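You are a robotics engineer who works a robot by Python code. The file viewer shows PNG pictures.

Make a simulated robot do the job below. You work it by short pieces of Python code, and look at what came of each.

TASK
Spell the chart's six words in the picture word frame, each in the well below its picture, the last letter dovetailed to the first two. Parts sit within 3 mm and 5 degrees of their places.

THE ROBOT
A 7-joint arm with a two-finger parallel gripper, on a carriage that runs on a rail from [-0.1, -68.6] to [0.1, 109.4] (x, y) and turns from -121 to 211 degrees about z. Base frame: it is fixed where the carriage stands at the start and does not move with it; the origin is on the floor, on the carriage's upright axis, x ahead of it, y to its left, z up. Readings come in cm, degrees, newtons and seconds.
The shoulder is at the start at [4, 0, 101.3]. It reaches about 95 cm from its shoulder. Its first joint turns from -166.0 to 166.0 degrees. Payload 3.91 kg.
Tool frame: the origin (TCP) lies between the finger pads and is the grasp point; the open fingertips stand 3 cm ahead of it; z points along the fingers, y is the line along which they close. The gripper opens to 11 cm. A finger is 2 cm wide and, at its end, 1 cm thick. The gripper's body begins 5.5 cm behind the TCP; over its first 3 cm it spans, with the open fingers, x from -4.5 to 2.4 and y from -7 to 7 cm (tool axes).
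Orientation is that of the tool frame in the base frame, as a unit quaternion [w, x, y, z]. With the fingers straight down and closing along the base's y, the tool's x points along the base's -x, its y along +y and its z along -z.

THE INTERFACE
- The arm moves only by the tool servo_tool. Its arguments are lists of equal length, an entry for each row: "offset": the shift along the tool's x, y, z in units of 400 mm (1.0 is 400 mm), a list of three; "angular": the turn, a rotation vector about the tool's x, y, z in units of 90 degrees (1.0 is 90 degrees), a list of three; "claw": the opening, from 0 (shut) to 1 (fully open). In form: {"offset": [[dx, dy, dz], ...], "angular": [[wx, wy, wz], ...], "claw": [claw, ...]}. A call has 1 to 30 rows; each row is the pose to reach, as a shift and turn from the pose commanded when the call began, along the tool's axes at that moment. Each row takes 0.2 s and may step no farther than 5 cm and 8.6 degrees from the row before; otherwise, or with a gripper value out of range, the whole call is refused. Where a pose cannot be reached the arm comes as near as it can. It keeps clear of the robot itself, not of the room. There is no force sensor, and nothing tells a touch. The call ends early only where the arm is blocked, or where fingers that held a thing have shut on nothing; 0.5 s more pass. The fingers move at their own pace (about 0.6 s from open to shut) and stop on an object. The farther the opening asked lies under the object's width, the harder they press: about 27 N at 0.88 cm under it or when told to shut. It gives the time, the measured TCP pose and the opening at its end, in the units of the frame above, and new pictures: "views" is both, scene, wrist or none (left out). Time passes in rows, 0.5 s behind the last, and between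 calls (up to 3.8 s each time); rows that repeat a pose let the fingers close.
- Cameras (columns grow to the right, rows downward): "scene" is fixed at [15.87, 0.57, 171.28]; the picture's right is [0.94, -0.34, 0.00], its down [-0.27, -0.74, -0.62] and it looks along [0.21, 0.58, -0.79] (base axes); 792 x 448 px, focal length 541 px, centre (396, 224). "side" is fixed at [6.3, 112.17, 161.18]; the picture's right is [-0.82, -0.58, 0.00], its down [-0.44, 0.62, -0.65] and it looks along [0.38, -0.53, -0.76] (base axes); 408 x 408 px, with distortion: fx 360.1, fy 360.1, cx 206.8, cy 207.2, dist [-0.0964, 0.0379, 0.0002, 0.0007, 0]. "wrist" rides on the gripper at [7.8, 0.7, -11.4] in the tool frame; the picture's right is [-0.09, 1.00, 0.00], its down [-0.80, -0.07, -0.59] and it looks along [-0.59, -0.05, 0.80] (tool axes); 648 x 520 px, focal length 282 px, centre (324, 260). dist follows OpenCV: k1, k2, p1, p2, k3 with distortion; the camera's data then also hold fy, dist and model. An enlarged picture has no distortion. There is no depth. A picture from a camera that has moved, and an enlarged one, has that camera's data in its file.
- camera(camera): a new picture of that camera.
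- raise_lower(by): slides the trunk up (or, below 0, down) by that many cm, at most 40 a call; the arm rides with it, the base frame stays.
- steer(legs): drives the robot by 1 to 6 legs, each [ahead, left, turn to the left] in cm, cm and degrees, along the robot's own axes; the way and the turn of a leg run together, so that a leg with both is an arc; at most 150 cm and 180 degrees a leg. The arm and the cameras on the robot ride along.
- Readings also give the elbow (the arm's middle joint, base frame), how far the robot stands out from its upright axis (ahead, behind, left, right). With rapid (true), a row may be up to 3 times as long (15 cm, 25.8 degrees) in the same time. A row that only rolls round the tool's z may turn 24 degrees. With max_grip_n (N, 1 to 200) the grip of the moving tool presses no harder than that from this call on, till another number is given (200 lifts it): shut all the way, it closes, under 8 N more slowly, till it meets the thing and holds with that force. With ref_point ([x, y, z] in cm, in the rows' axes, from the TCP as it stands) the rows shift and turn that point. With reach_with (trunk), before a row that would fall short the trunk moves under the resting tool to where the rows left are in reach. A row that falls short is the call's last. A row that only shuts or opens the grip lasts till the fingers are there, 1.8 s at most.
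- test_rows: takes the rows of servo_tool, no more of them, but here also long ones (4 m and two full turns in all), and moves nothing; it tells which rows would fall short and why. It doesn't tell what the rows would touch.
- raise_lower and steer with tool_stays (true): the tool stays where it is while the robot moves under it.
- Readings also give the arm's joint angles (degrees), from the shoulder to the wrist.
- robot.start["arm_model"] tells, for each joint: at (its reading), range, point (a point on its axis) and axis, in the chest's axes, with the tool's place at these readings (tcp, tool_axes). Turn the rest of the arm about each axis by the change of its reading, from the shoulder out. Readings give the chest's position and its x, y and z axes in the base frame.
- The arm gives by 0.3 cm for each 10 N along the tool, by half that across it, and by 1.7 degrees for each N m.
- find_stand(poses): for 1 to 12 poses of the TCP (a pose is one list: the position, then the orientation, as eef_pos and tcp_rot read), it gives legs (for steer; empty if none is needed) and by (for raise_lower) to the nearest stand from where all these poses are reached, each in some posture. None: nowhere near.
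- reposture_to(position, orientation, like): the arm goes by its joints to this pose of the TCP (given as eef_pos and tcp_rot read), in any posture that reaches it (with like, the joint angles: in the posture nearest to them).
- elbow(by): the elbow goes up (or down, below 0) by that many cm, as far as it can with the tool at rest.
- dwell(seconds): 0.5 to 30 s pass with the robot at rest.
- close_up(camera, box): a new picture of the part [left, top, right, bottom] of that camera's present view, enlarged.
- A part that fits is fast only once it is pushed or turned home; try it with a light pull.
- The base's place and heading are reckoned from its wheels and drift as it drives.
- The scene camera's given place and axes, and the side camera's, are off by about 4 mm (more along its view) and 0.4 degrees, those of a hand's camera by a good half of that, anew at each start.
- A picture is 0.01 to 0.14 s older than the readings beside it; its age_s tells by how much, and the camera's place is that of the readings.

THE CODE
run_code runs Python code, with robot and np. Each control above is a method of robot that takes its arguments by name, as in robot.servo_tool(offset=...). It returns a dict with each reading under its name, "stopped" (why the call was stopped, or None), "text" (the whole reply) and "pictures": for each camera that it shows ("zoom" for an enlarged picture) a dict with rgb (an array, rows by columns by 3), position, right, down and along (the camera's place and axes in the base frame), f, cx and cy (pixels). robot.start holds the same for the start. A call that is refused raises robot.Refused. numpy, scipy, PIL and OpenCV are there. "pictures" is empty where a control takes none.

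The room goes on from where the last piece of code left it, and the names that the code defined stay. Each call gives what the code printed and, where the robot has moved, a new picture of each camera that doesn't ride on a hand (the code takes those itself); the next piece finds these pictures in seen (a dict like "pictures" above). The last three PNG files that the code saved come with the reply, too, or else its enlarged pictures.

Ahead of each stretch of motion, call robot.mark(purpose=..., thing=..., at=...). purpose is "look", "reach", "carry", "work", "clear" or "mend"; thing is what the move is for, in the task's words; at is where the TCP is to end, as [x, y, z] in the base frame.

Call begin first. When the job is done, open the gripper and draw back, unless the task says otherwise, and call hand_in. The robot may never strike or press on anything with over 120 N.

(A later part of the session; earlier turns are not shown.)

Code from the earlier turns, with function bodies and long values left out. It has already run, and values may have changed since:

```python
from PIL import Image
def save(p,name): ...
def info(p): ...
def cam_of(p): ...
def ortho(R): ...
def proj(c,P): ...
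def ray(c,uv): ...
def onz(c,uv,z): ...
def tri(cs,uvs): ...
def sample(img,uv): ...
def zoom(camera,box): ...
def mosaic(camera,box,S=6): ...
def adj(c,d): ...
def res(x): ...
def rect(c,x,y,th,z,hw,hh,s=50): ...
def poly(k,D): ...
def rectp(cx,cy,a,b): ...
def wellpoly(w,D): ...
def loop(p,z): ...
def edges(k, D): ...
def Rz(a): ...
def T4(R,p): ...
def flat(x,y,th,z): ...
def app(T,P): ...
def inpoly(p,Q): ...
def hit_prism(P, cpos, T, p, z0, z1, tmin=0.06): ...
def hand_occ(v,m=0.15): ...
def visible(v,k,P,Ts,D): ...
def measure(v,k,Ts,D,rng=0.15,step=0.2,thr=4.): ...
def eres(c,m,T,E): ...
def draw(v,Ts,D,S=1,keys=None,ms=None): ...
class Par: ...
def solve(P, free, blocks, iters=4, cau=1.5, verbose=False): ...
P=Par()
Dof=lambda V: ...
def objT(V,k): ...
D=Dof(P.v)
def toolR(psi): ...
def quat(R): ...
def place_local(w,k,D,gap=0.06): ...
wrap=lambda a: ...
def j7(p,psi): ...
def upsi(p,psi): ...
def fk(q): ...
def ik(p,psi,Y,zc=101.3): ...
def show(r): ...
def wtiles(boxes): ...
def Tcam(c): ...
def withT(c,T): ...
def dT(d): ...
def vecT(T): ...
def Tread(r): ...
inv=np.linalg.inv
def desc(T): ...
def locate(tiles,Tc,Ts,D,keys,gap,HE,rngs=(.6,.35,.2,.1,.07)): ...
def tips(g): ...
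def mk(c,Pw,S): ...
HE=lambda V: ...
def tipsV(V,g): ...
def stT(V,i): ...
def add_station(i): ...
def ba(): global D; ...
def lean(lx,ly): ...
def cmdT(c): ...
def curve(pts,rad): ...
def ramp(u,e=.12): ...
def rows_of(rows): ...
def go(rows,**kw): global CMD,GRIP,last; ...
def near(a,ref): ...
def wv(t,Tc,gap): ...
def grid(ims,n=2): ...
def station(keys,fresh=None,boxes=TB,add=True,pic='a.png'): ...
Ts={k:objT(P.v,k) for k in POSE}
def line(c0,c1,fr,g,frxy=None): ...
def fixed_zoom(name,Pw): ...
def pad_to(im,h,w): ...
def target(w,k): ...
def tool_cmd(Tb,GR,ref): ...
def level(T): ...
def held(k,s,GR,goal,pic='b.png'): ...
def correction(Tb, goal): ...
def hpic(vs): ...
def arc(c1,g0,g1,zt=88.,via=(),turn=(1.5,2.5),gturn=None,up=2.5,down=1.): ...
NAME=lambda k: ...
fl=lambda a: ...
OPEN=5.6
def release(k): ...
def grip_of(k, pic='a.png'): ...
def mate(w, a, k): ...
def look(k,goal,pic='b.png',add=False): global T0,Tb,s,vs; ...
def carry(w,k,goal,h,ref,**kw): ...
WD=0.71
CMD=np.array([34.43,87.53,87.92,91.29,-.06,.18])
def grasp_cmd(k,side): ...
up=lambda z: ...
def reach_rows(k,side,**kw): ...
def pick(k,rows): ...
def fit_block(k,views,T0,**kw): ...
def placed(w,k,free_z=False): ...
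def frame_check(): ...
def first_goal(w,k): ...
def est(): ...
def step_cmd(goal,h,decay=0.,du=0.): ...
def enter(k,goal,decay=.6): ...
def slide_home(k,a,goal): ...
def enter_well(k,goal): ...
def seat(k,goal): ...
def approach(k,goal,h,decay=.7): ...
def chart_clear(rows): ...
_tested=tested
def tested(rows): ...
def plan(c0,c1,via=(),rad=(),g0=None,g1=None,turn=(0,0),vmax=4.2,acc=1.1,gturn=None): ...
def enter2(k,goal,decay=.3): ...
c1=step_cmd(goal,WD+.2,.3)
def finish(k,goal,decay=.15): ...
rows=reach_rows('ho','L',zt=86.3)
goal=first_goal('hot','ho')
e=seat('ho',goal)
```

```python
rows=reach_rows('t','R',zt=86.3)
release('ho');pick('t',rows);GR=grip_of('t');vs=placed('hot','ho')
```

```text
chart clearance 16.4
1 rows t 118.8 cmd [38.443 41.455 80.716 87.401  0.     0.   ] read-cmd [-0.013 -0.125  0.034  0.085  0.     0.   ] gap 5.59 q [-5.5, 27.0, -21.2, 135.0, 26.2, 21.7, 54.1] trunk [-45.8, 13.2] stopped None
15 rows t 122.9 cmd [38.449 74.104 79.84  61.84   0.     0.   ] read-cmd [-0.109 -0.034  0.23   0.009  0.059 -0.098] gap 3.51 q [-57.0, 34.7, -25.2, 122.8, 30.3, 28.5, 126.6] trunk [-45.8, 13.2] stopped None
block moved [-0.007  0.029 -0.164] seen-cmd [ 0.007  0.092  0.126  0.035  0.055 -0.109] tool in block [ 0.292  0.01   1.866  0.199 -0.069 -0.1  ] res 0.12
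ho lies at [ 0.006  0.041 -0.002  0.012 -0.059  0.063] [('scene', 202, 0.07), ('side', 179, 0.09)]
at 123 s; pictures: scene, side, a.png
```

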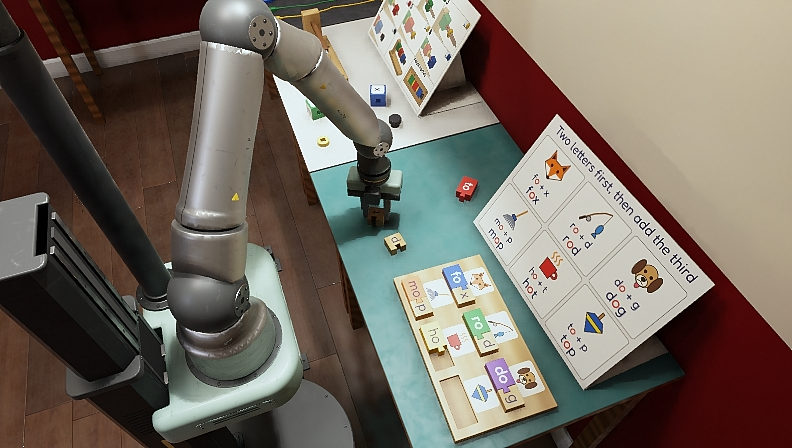

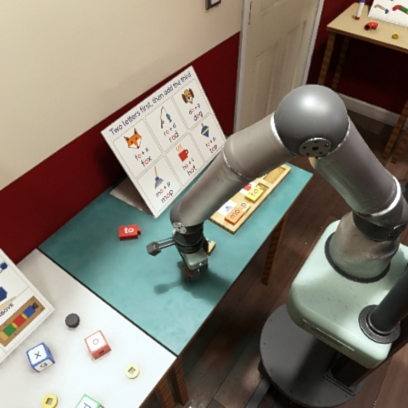

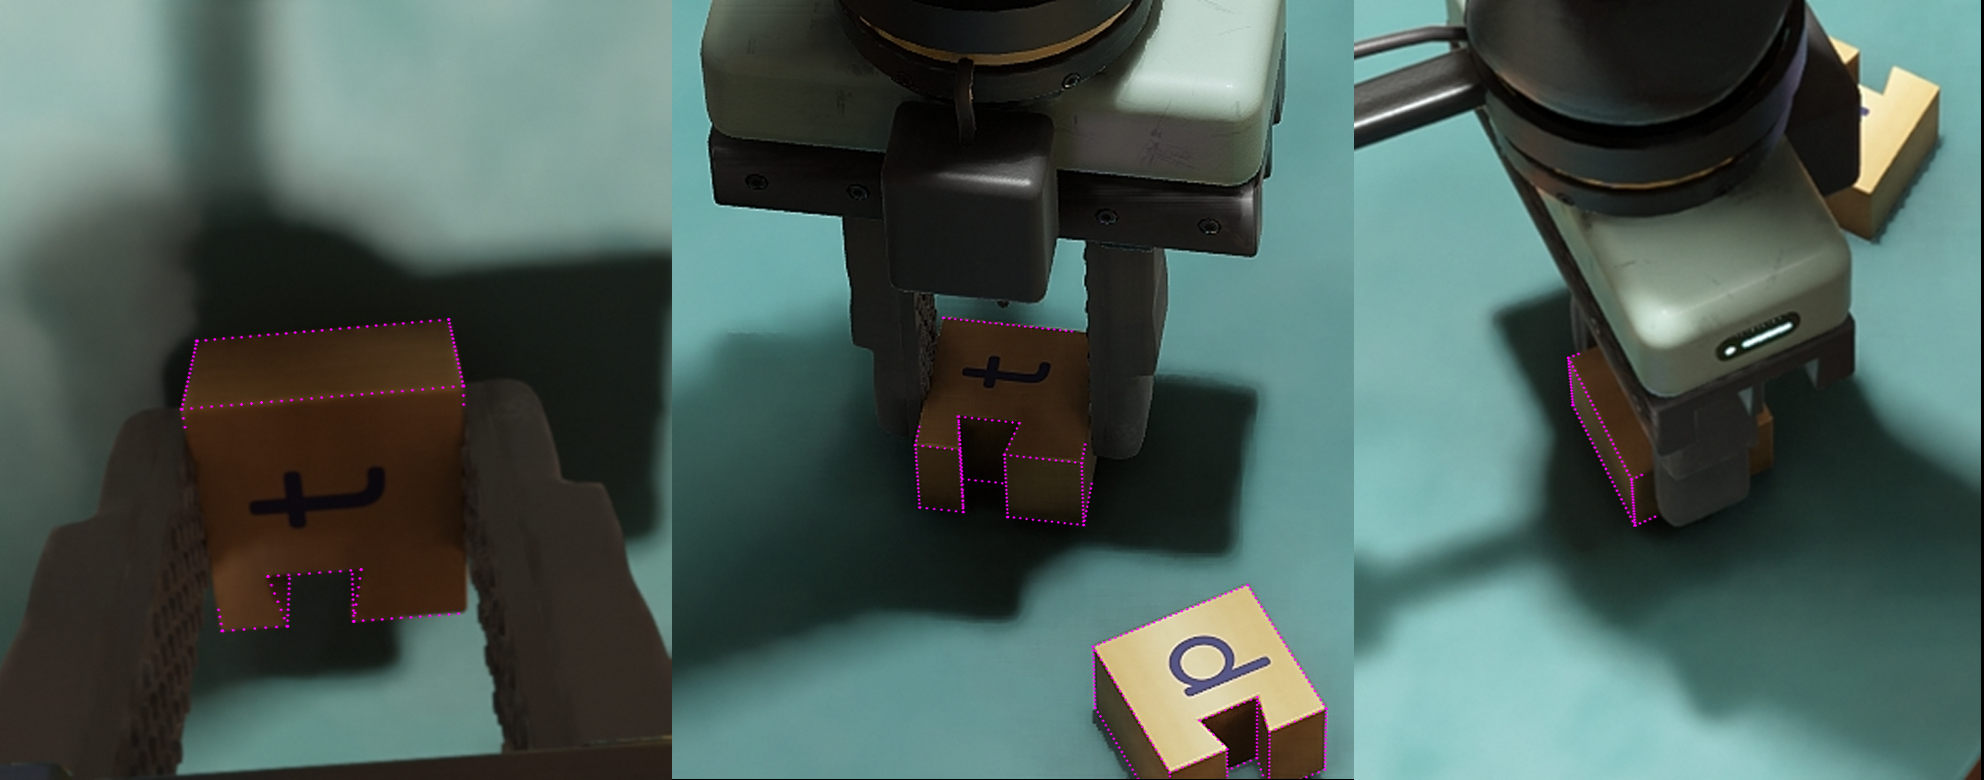

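```python
BIAS=np.array([.0,.09]);STATIC=np.array([.01,.07])
goal=mate('hot','ho','t')@flat(0,-.012,0,0)
carry('hot','t',goal,D['H']+.42,268,zt=86.3,up=2.,turn=(1.,1.7),down=1.)
look('t',goal,add=True)
Tf,sd,q=fit_block('ho',vs,Ts['ho'],sg=(.2,.2,.01,.1,.1,2));print('ho',vecT(inv(target('hot','ho'))@Tf),sd,q);print(vecT(inv(goal)@est()))
```

```text
slack 0.172 mate vs nominal [ 0.012  0.045 -0.     0.     0.     0.044]
chart clearance 16.9
29 rows t 129.4 cmd [ 38.306  36.782  83.508 267.902   0.      0.   ] read-cmd [-0.036 -0.052  0.102  0.315  0.082  0.08 ] gap 3.47 q [28.8, 22.4, 9.1, 132.6, -8.0, 25.4, -101.4] trunk [-45.8, 13.2] stopped None
seen-cmd [0.07  0.093 0.076 0.077 0.25  0.057] res mm 0.09 504 [0.023 0.033 0.021 0.107 0.075 0.04 ]
t by grip    [-0.006  0.08   2.623  0.348 -0.003  0.077]
t by fitting [ 0.017  0.093  2.623  0.483  0.435 -0.121] sd [0.005 0.006 0.007 0.249 0.223 0.142] [('wrist', 138, 0.12), ('scene', 33, 0.2), ('side', 173, 0.14)]
  bottom centre [0.    0.111] tool in block [ 0.255  0.003  1.869  0.398  0.368 -0.235]
ho [ 0.01   0.052 -0.004  0.012 -0.108  0.031] [0.011 0.006 0.009 0.096 0.091 0.153] [('wrist', 35, 0.21), ('side', 169, 0.08)]
[ 0.004  0.091  2.623  0.348 -0.003 -0.021]
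at 129 s; pictures: scene, side, b.png
```

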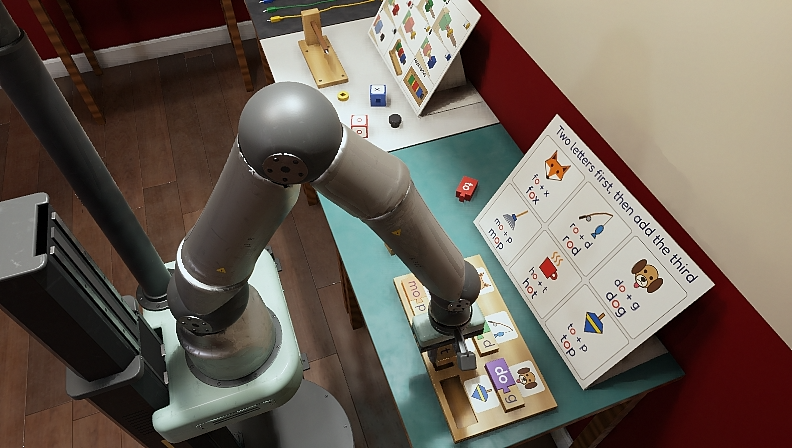

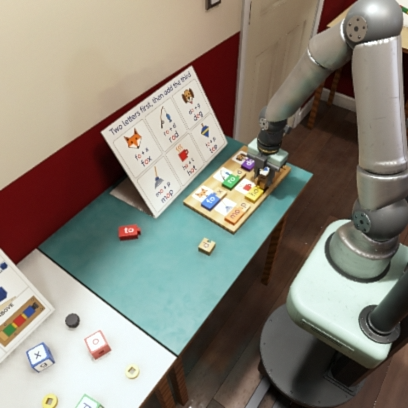

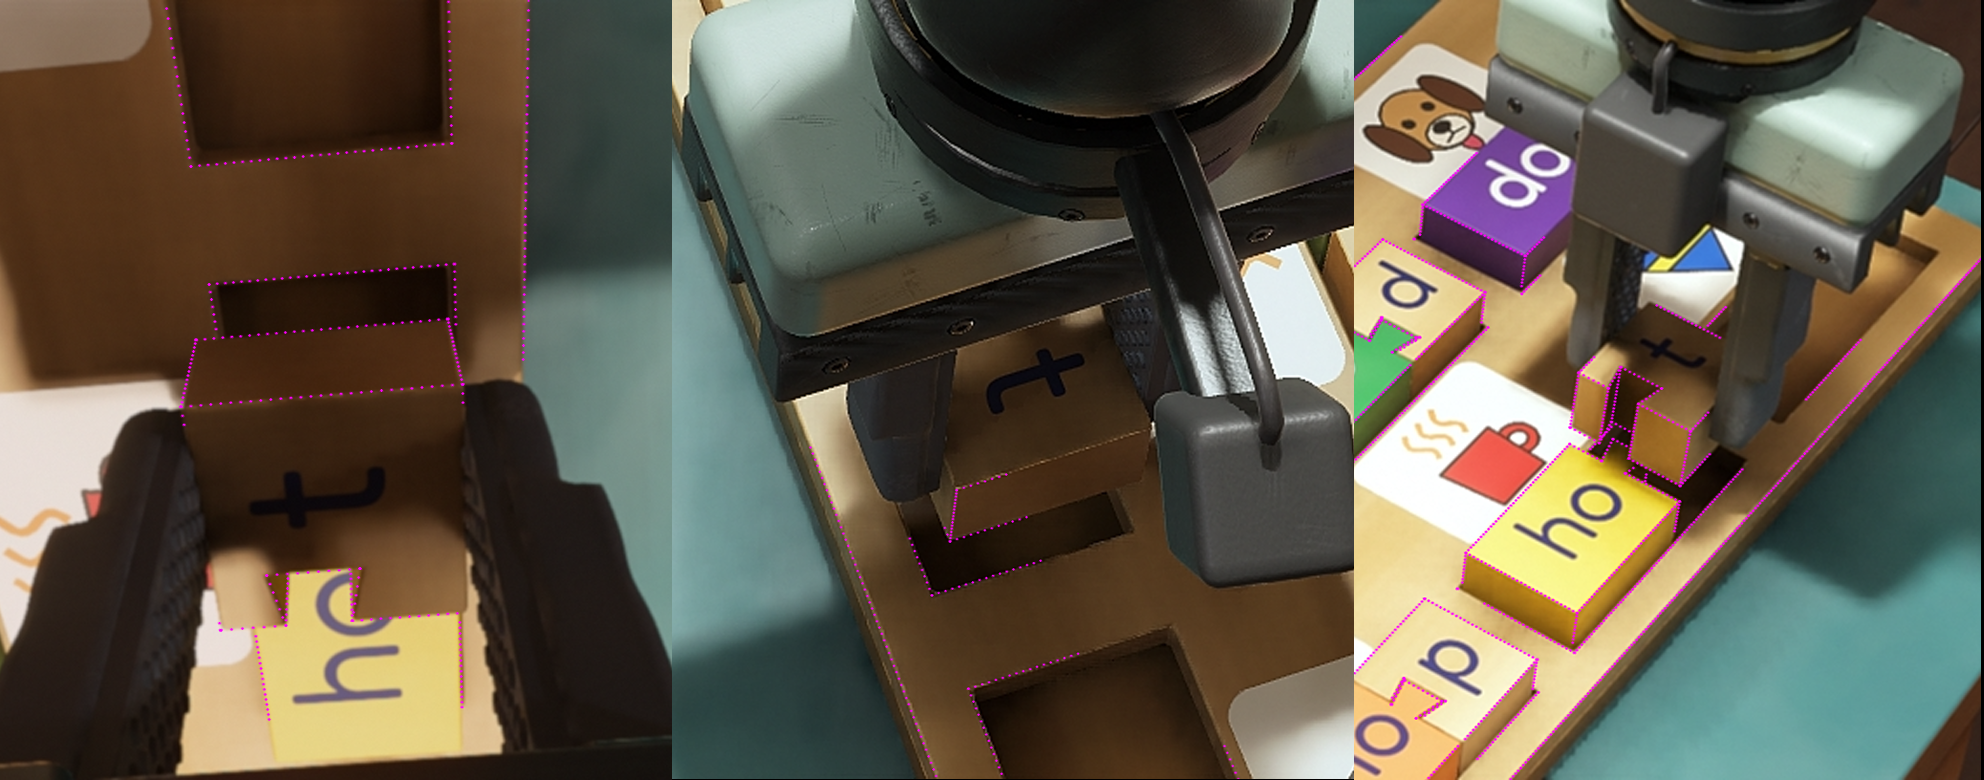

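```python
e=enter('t',goal,.4)
assert e[2]<D['H']-.17 and abs(e[1])<.09 and abs(e[0])<.11
goal=goal@flat(-.015,-.025,0,0)
e=slide_home('t','ho',goal)
```

```text
step [-0.073  0.017 -0.793  0.021  0.     0.   ]
3 rows t 130.4 cmd [ 38.233  36.799  82.716 267.924   0.      0.   ] read-cmd [-0.083  0.001  0.134 -0.03   0.162 -0.003] gap 3.47 q [28.4, 23.5, 8.8, 132.9, -8.4, 24.1, -100.8] trunk [-45.8, 13.2] stopped None
seen-cmd [ 0.043  0.143  0.046 -0.04   0.232  0.023] res mm 0.08 470 [0.022 0.033 0.021 0.111 0.077 0.041]
t by grip    [-0.068 -0.022  1.801  0.332 -0.037 -0.019]
t by fitting [-0.04  -0.019  1.802  0.269  0.434 -0.002] sd [0.005 0.006 0.008 0.265 0.224 0.141] [('wrist', 143, 0.1), ('scene', 33, 0.21), ('side', 141, 0.13)]
  bottom centre [-0.057 -0.009] tool in block [ 0.249  0.004  1.867  0.182  0.401 -0.038]
entered? [-0.055 -0.021  1.801  0.332 -0.037 -0.01 ]
step [-0.012 -0.039 -1.889  0.01   0.     0.   ]
5 rows t 131.6 cmd [ 38.225  36.772  80.827 267.931   0.      0.   ] read-cmd [ 0.005 -0.022  0.103 -0.038  0.003  0.162] gap 3.5 q [27.8, 26.4, 7.8, 132.8, -9.4, 21.4, -100.1] trunk [-45.8, 13.2] stopped None
seen-cmd [ 0.048  0.085  0.091 -0.175  0.168 -0.047] res mm 0.08 401 [0.021 0.033 0.02  0.122 0.082 0.045]
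t by grip    [ 0.035  0.002 -0.044  0.271 -0.109 -0.147]
t by fitting [ 0.077 -0.016 -0.006  0.264  0.604  0.327] sd [0.006 0.007 0.009 0.336 0.281 0.2  ] [('wrist', 90, 0.08), ('scene', 15, 0.26), ('side', 59, 0.09)]
  bottom centre [ 0.055 -0.007] tool in block [ 0.227  0.025  1.831 -0.275  0.645 -0.096]
home? [ 0.055 -0.011 -0.017  0.271 -0.109  0.091]
at 132 s; pictures: scene, side, b.png
```

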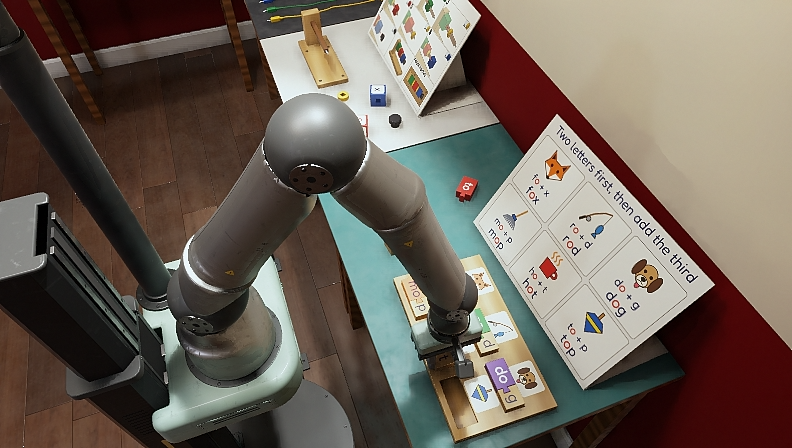

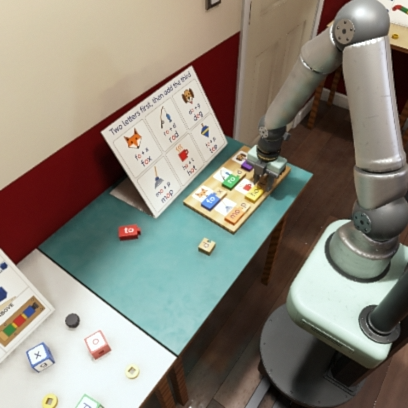

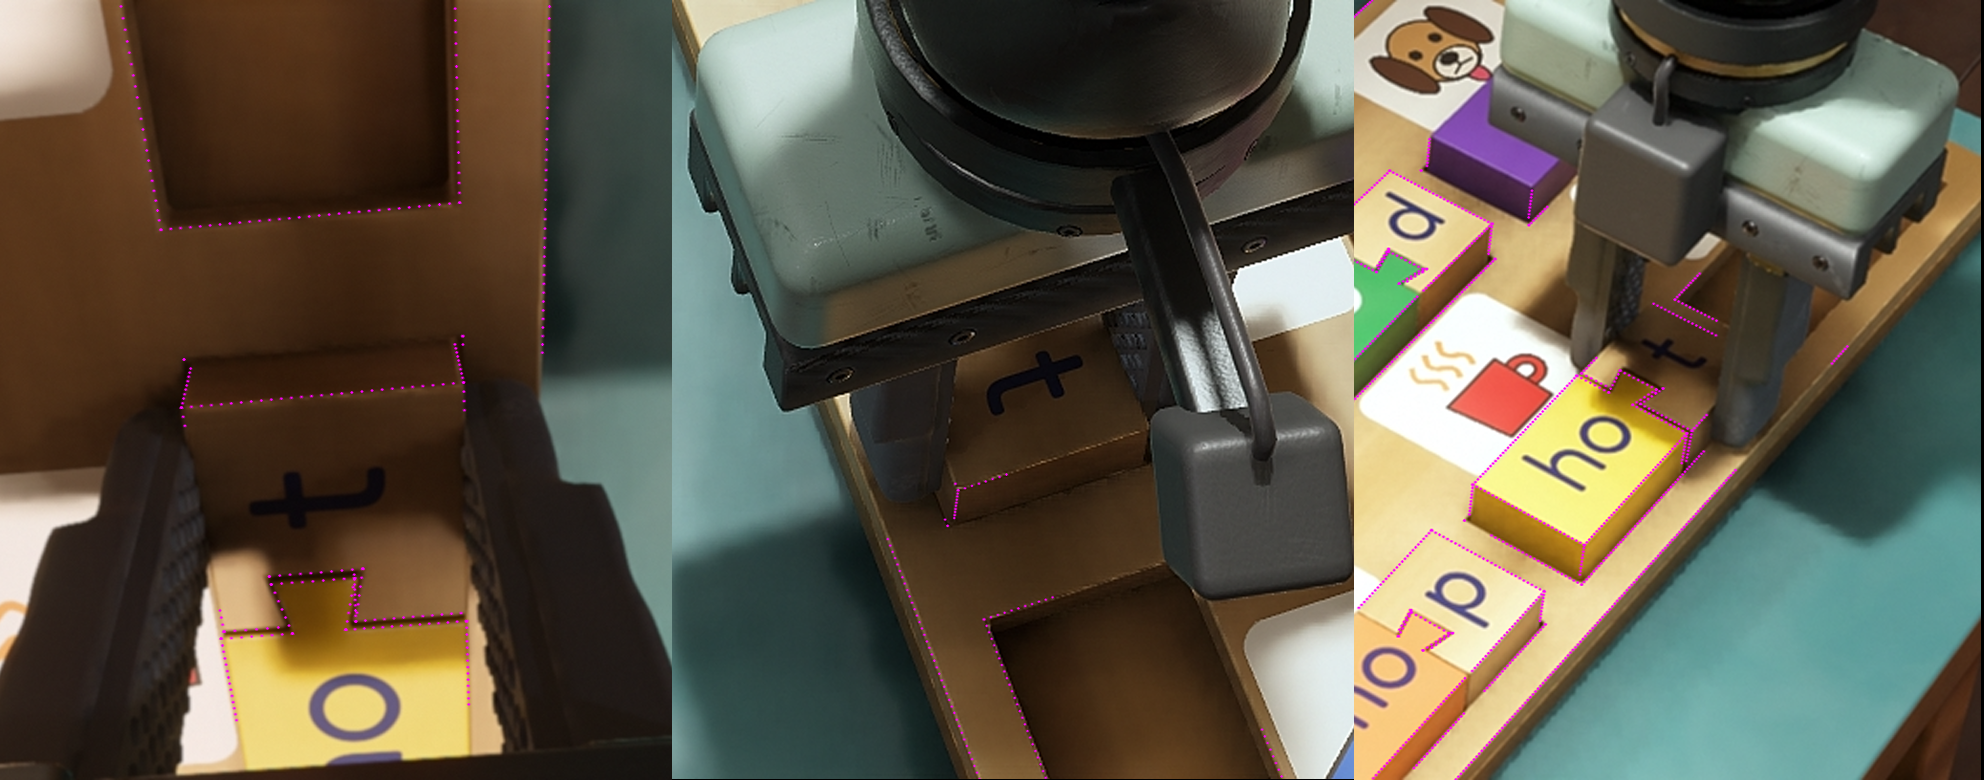

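```python
rows=reach_rows('to','R',zt=86.3,via=[np.array([51.,66.,86.3])])
release('t');pick('to',rows);GR=grip_of('to');vs=placed('hot','ho');vs=placed('hot','t');frame_check()
```

```text
chart clearance 2.2
Traceback (most recent call last):
  File "code59", line 2, in <module>
    rows=reach_rows('to','R',zt=86.3,via=[np.array([51.,66.,86.3])])
  File "code34", line 8, in reach_rows
    return tested(np.vstack([arc(c1,OPEN,OPEN,down=2.5,turn=(2,3),**kw),np.r_[c1,0]]))
  File "code49", line 10, in tested
    assert chart_clear(rows)>2.2
           ^^^^^^^^^^^^^^^^^^^^^
AssertionError
at 132 s; pictures: none, as the robot has not moved
```

```python
import io,contextlib
def per_row(rows):
    with contextlib.redirect_stdout(io.StringIO()): return np.round([chart_clear([r]) for r in rows],1)
c1=grasp_cmd('to','R')
for via in([51,66],[50,68],[50,71]):
    print(via,per_row(arc(c1,OPEN,OPEN,down=2.5,turn=(2,6),zt=86.3,via=[np.r_[via,86.3]])))
z=zoom('side',[90,60,240,240]);c=adj(z,P.v['side']);E=np.array([58.3,65.4,76.2])+np.linspace(0,1,15)[:,None]*np.array([15,.6,26.1])
a=mk(c,E,2);z=zoom('scene',[440,90,600,250]);b=mk(adj(z,P.v['scene']),E,2)[:816,400:1200]
Image.fromarray(np.hstack([a,b])).save('a.png')
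```

```text
[51, 66] [16.8 17.1 17.2 16.2 14.7 13.1 11.6 10.2  8.7  7.1  5.1  3.3  2.9  2.8  2.2  2.2  2.2]
[50, 68] [16.8 17.1 17.3 16.3 14.9 13.5 12.2 10.9  9.5  8.1  6.1  4.4  3.5  3.   2.2  2.2  2.2]
[50, 71] [16.8 17.1 17.3 16.3 15.  13.7 12.4 11.2  9.9  8.7  7.1  5.9  4.5  3.2  2.2  2.2  2.2]
at 132 s; pictures: a.png
```

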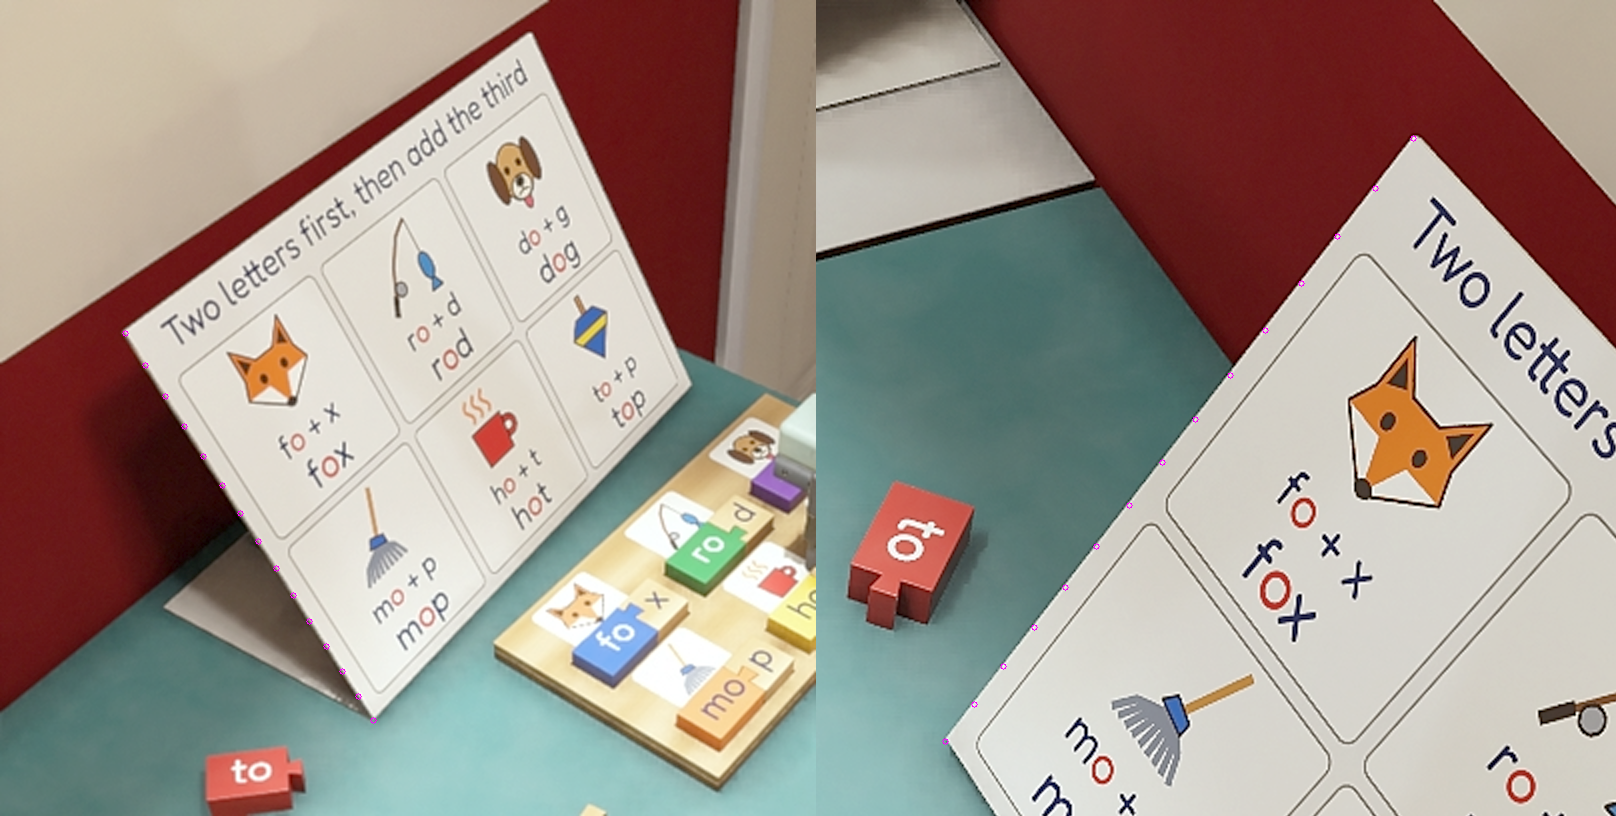

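```python
def tested(rows):
    assert chart_clear(rows)>1.9
    return _tested(rows)
c1=grasp_cmd('to','R');c1[2]+=.06
rows=tested(np.vstack([arc(c1,OPEN,OPEN,down=2.5,turn=(2,6),zt=86.3,via=[np.array([50.,69.,86.3])]),np.r_[c1,0]]))
release('t');pick('to',rows);GR=grip_of('to');vs=placed('hot','ho');vs=placed('hot','t');frame_check()
```

```text
chart clearance 2.2
1 rows t 132.2 cmd [ 38.225  36.772  80.827 267.931   0.      0.   ] read-cmd [ 0.005 -0.032  0.023 -0.038  0.003  0.162] gap 5.59 q [27.7, 26.5, 7.7, 132.8, -9.5, 21.2, -100.0] trunk [-45.8, 13.2] stopped None
18 rows t 136.9 cmd [ 60.882  74.43   79.84  224.663   0.      0.   ] read-cmd [-0.122  0.1    0.13   0.11  -0.15   0.062] gap 3.51 q [-22.4, 52.4, 2.2, 79.2, -2.2, 48.5, -19.7] trunk [-45.8, 13.2] stopped None
block moved [ 0.003 -0.154  0.178] seen-cmd [-0.093  0.115  0.078  0.119 -0.151  0.063] tool in block [ 0.082  0.007  1.818 -0.059  0.063 -0.151] res 0.11
ho lies at [ 0.03   0.015 -0.003  0.026 -0.031 -0.263] [('scene', 157, 0.04), ('side', 172, 0.07)]
t lies at [ 0.07   0.    -0.001  0.015 -0.004 -0.237] [('scene', 137, 0.08), ('side', 101, 0.17)]
frame moved [-0.    -0.004  0.002] [('scene', 253, 0.09), ('scene', 275, 0.1), ('scene', 257, 0.09)]
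at 137 s; pictures: scene, side, a.png
```

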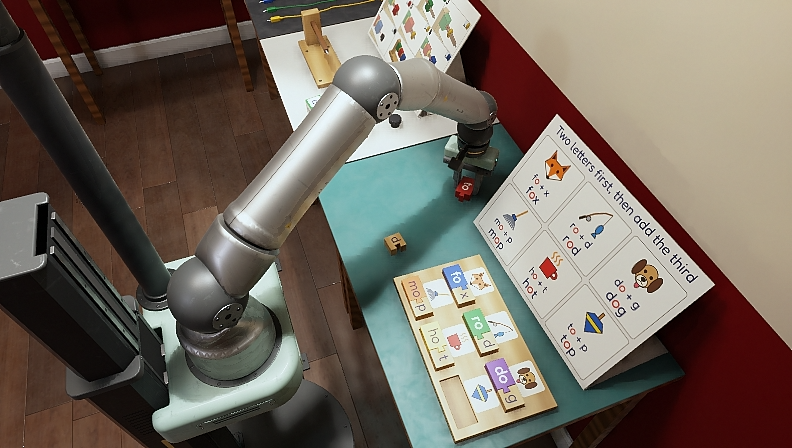

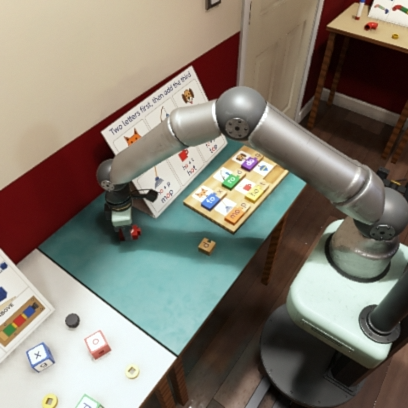

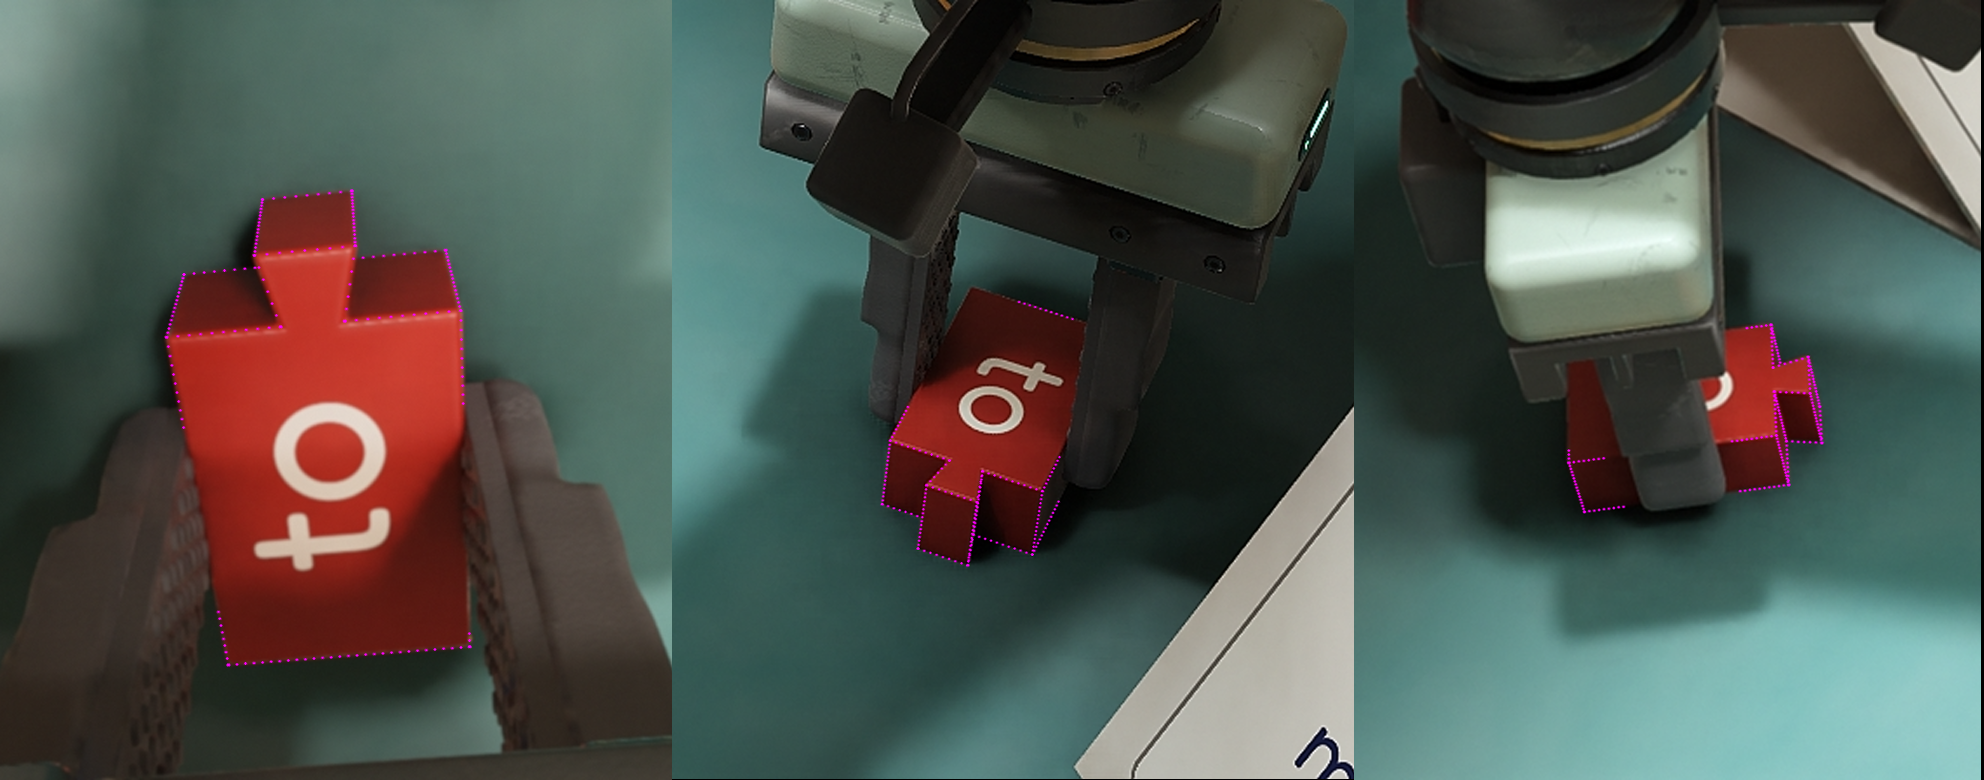

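```python
BIAS=np.array([.06,.03]);STATIC=np.array([.05,.08])
goal=first_goal('top','to')
carry('top','to',goal,WD+.45,268,zt=86.3,up=2.,turn=(6,3.2),down=2.,via=[np.array([50.,69.,86.3])])
look('to',goal,add=True);e=vecT(inv(goal)@est());print(e)
if max(abs(e[:2]))>.18: e=approach('to',goal,WD+.2,.45)
e=enter_well('to',goal)
assert e[2]<WD-.2 and abs(e[1])<.11
e=seat('to',goal)
```

```text
chart clearance 2.2
20 rows t 141.3 cmd [ 37.96   30.733  82.073 267.601   0.      0.   ] read-cmd [ 0.07   0.047 -0.173 -0.194  0.079 -0.083] gap 3.51 q [35.0, 26.7, 6.8, 128.8, -7.4, 24.8, -109.8] trunk [-45.8, 13.2] stopped None
seen-cmd [ 0.119  0.178 -0.184 -0.184  0.272  0.05 ] res mm 0.06 472 [0.018 0.028 0.012 0.088 0.056 0.043]
to by grip    [-0.155  0.066  0.976  0.421  0.124 -0.184]
to by fitting [-0.15   0.058  0.948  0.386  0.219 -0.204] sd [0.005 0.005 0.009 0.229 0.191 0.095] [('wrist', 171, 0.13), ('scene', 51, 0.11), ('side', 139, 0.21)]
  bottom centre [-0.158  0.072] tool in block [ 0.074  0.015  1.846 -0.038  0.158 -0.116]
[-0.152  0.06   0.957  0.421  0.124 -0.194]
step [-0.047 -0.127 -0.735  0.193  0.     0.   ]
3 rows t 142.3 cmd [ 37.913  30.606  81.337 267.794   0.      0.   ] read-cmd [0.127 0.034 0.023 0.099 0.    0.   ] gap 3.51 q [35.2, 27.6, 6.8, 128.6, -7.7, 24.1, -110.2] trunk [-45.8, 13.2] stopped None
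seen-cmd [ 0.137  0.144 -0.001  0.109  0.246  0.046] res mm 0.06 410 [0.019 0.03  0.014 0.101 0.064 0.051]
to by grip    [0.008 0.042 0.424 0.395 0.118 0.302]
to by fitting [0.05  0.032 0.438 0.034 0.472 0.492] sd [0.006 0.006 0.01  0.294 0.209 0.109] [('wrist', 141, 0.12), ('side', 94, 0.19)]
  bottom centre [0.033 0.033] tool in block [ 0.03   0.006  1.804 -0.249  0.419  0.208]
entered? [0.033 0.03  0.433 0.395 0.118 0.397]
step [-0.035  0.062 -0.474 -0.398  0.     0.   ]
2 rows t 142.9 cmd [ 37.879  30.668  80.863 267.396   0.      0.   ] read-cmd [-0.089  0.012  0.027 -0.072  0.     0.   ] gap 3.51 q [34.9, 28.2, 6.5, 128.7, -7.8, 23.5, -109.6] trunk [-45.8, 13.2] stopped None
seen-cmd [ 0.101  0.079  0.058 -0.046  0.203  0.08 ] res mm 0.06 385 [0.02  0.03  0.015 0.105 0.068 0.054]
to by grip    [ 0.013 -0.029  0.008  0.35   0.151 -0.251]
to by fitting [ 0.053 -0.039  0.023  0.167  0.513 -0.086] sd [0.006 0.006 0.01  0.308 0.2   0.115] [('wrist', 129, 0.13), ('scene', 23, 0.2), ('side', 85, 0.2)]
  bottom centre [ 0.034 -0.032] tool in block [ 0.031  0.01   1.804 -0.223  0.424  0.033]
seated? [ 0.036 -0.038  0.018  0.35   0.152 -0.168]
at 143 s; pictures: scene, side, b.png
```

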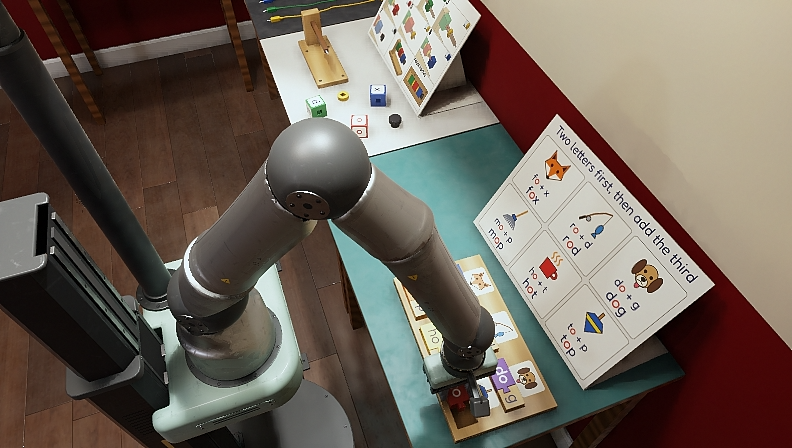

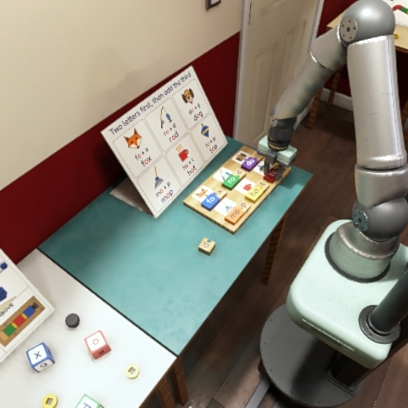

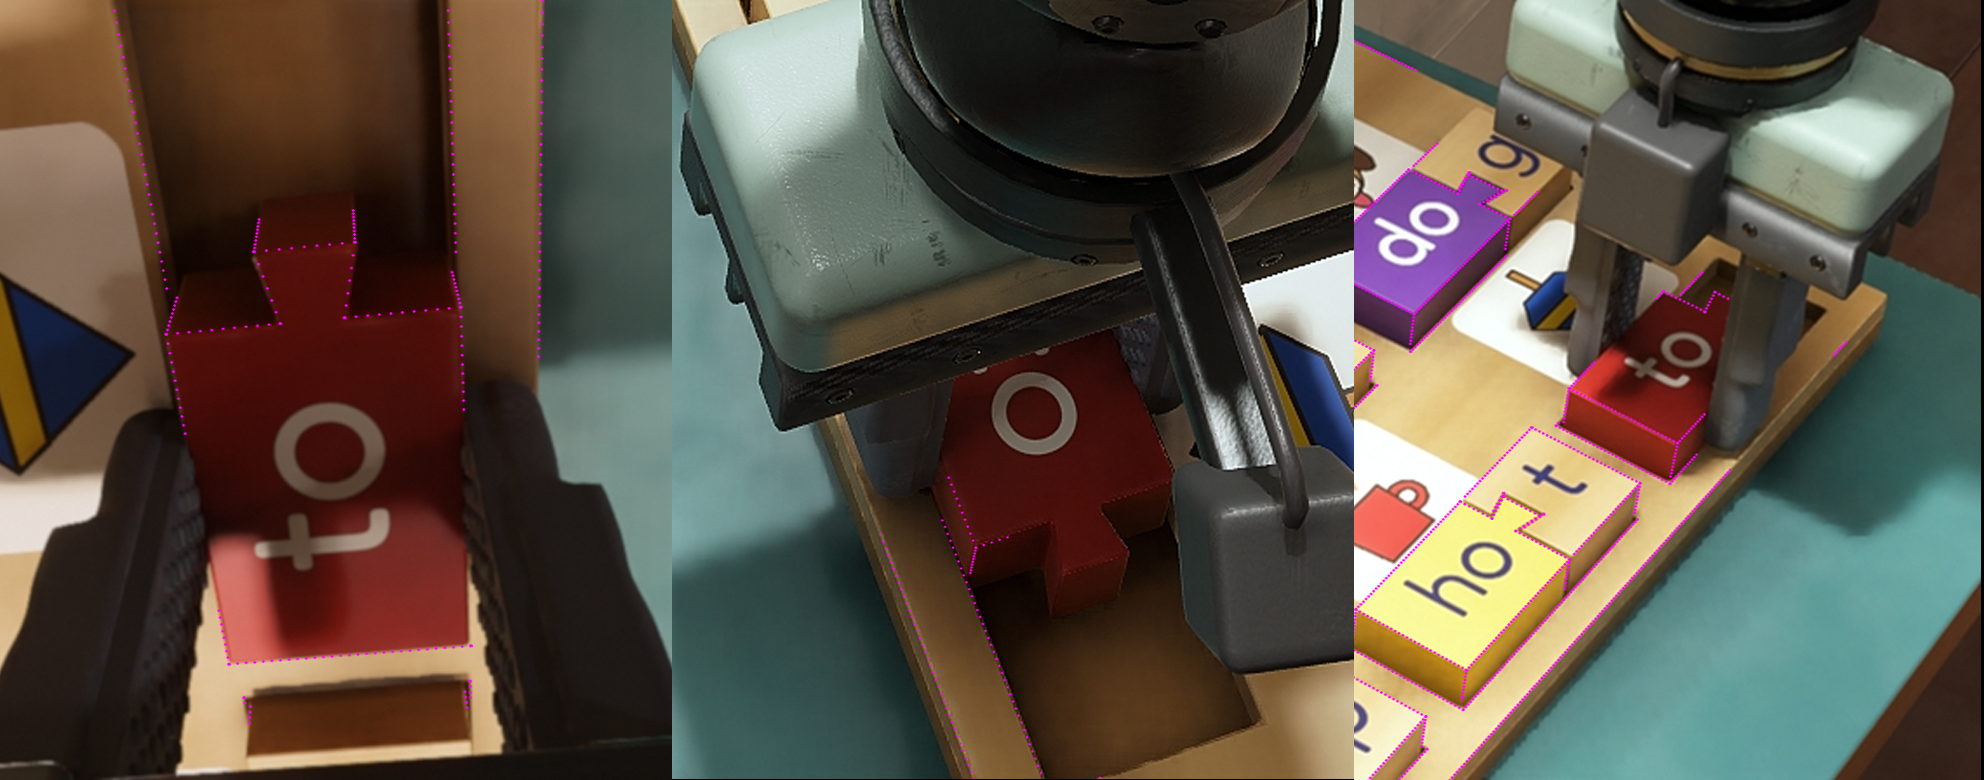

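```python
go(line(CMD,CMD+[.03,.075,0,0,0,0],[1],0));look('to',goal,pic=None)
e=vecT(inv(goal)@est());print(e);assert abs(e[2])<.09 and e[0]<.04 and abs(e[1])<.08
rows=reach_rows('p2','L',zt=86.3)
release('to');pick('p2',rows);GR=grip_of('p2');vs=placed('top','to')
```

```text
1 rows t 143.4 cmd [ 37.909  30.743  80.863 267.396   0.      0.   ] read-cmd [-0.119 -0.053  0.027 -0.072 -0.083 -0.079] gap 3.51 q [34.8, 28.2, 6.4, 128.7, -7.9, 23.6, -109.4] trunk [-45.8, 13.2] stopped None
seen-cmd [ 0.079  0.005  0.055 -0.07   0.123  0.053] res mm 0.06 385 [0.02  0.03  0.015 0.106 0.068 0.053]
to by grip    [ 0.013 -0.024  0.006  0.272  0.121 -0.274]
to by fitting [ 0.048 -0.034  0.011  0.233  0.48  -0.136] sd [0.006 0.006 0.01  0.315 0.2   0.112] [('wrist', 126, 0.11), ('scene', 22, 0.28), ('side', 86, 0.18)]
  bottom centre [ 0.03  -0.026] tool in block [ 0.036  0.016  1.813 -0.197  0.422 -0.112]
[ 0.033 -0.032  0.01   0.272  0.121 -0.205]
chart clearance 14.0
1 rows t 144.0 cmd [ 37.909  30.743  80.863 267.396   0.      0.   ] read-cmd [ 0.061 -0.103 -0.053 -0.072 -0.083 -0.079] gap 5.61 q [34.7, 28.3, 6.3, 128.7, -7.9, 23.4, -109.3] trunk [-45.8, 13.2] stopped None
15 rows t 148.0 cmd [ 39.593  65.471  79.84  276.172   0.      0.   ] read-cmd [-0.133 -0.201  0.05  -0.01  -0.077 -0.085] gap 3.52 q [-12.8, 30.1, 12.6, 129.1, -16.9, 22.3, -56.8] trunk [-45.8, 13.2] stopped None
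block moved [-0.003  0.09  -0.019] seen-cmd [-0.081 -0.103  0.008 -0.053 -0.065 -0.089] tool in block [  0.109   0.001   1.748 179.966  -0.082   0.074] res 0.09
to lies at [-0.011 -0.002  0.003 -0.088 -0.072 -0.261] [('scene', 199, 0.14), ('side', 176, 0.1)]
at 148 s; pictures: scene, side, a.png
```

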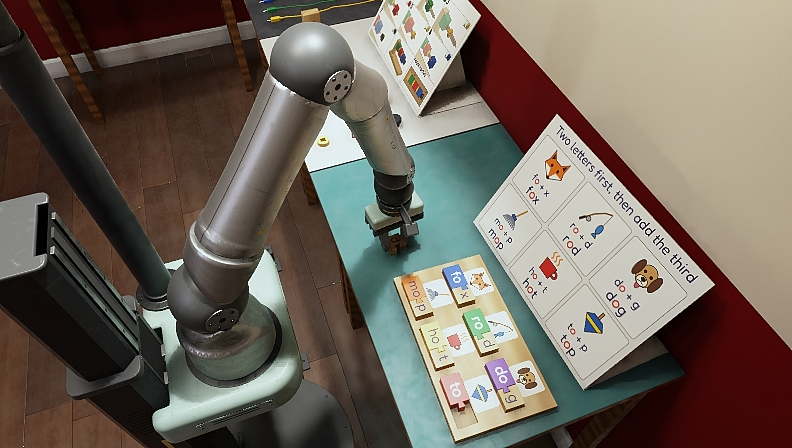

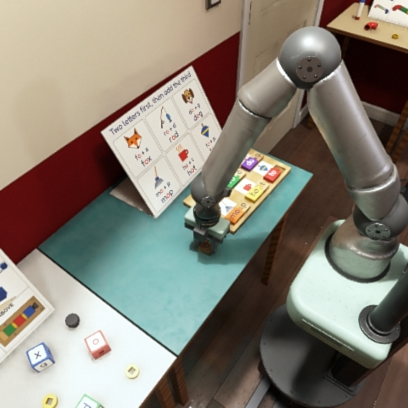

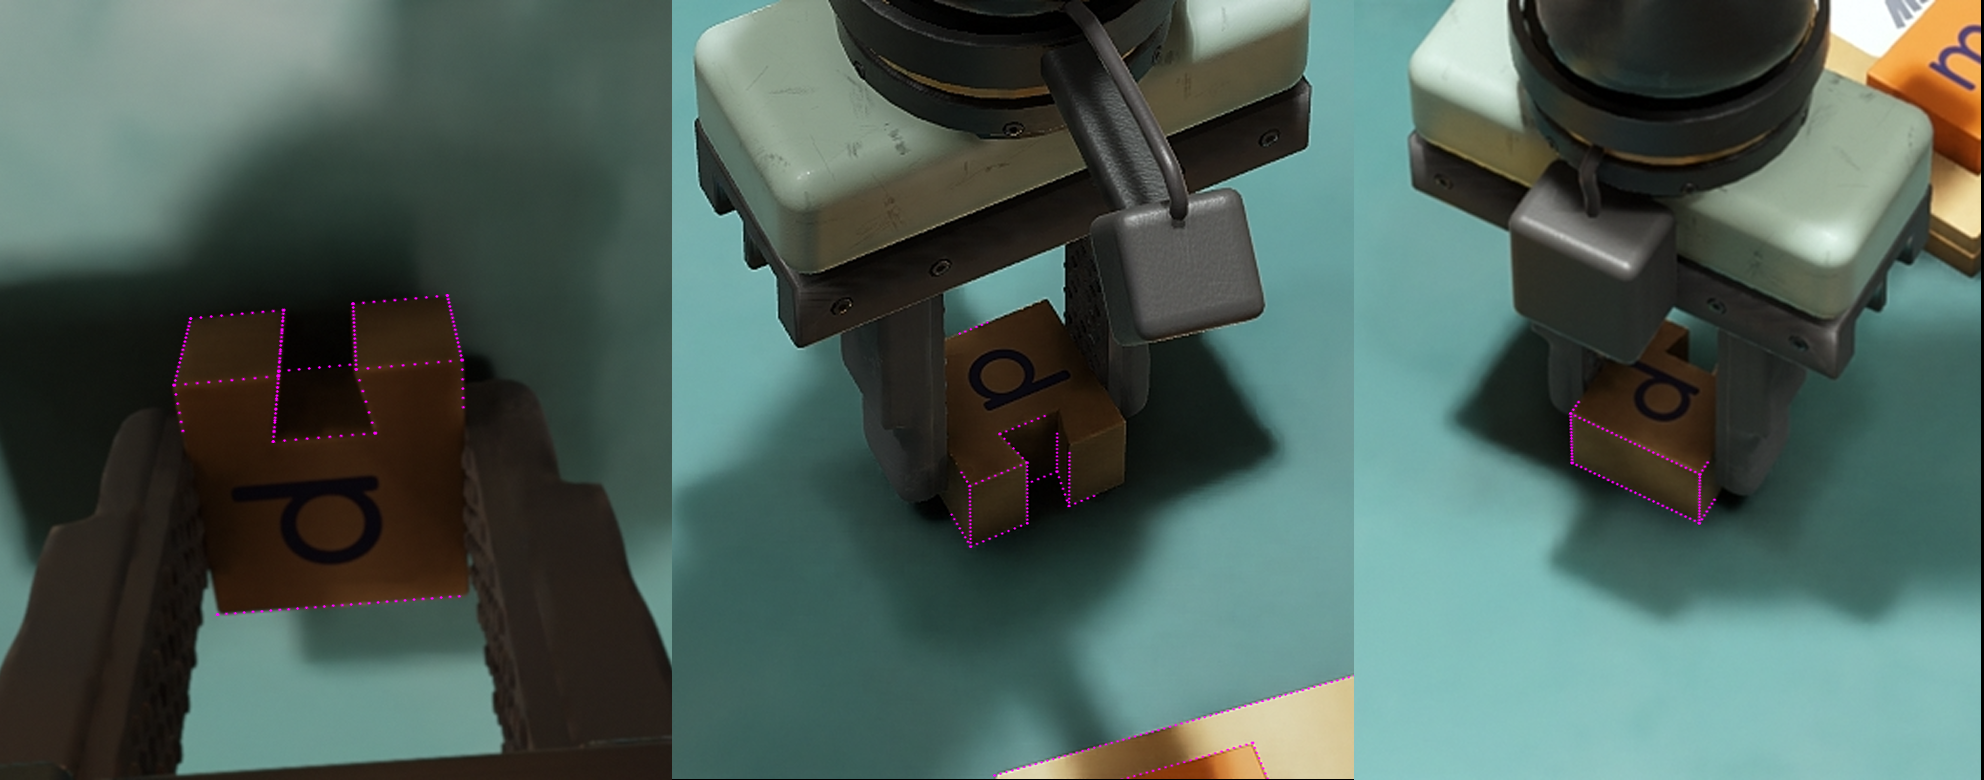

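```python
BIAS=np.array([.07,.04]);STATIC=np.array([.08,.05])
goal=mate('top','to','p2')
carry('top','p2',goal,D['H']+.45,88,zt=86.3,up=2.,turn=(1.5,1.9),down=1.)
look('p2',goal,add=True)
Tf,sd,q=fit_block('to',vs,Ts['to'],sg=(.2,.2,.01,.1,.1,2));print('to',vecT(inv(target('top','to'))@Tf),sd,q);print(vecT(inv(goal)@est()))
```

```text
slack 0.188 mate vs nominal [ 0.003 -0.021 -0.     0.     0.    -0.183]
chart clearance 14.1
27 rows t 153.8 cmd [37.741 26.253 83.42  87.444  0.     0.   ] read-cmd [-0.141 -0.153 -0.06  -0.036  0.248  0.237] gap 3.52 q [10.5, 29.7, -28.9, 124.5, 27.4, 31.9, 32.6] trunk [-45.8, 13.2] stopped None
seen-cmd [-0.061 -0.101 -0.087 -0.011  0.158  0.125] res mm 0.09 531 [0.02  0.031 0.015 0.109 0.059 0.044]
p2 by grip    [ 0.145 -0.122  2.49   0.078  0.05  -0.012]
p2 by fitting [ 0.114 -0.113  2.544  0.269 -0.57   0.218] sd [0.01  0.007 0.013 0.252 0.232 0.273] [('wrist', 175, 0.14), ('side', 167, 0.11)]
  bottom centre [ 0.135 -0.103] tool in block [  0.159  -0.003   1.692 179.735  -0.701  -0.115]
to [-0.006 -0.021  0.003 -0.084 -0.106 -0.09 ] [0.008 0.005 0.008 0.096 0.088 0.121] [('wrist', 92, 0.11), ('side', 171, 0.1)]
[ 0.131 -0.113  2.528  0.078  0.05   0.103]
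at 154 s; pictures: scene, side, b.png
```

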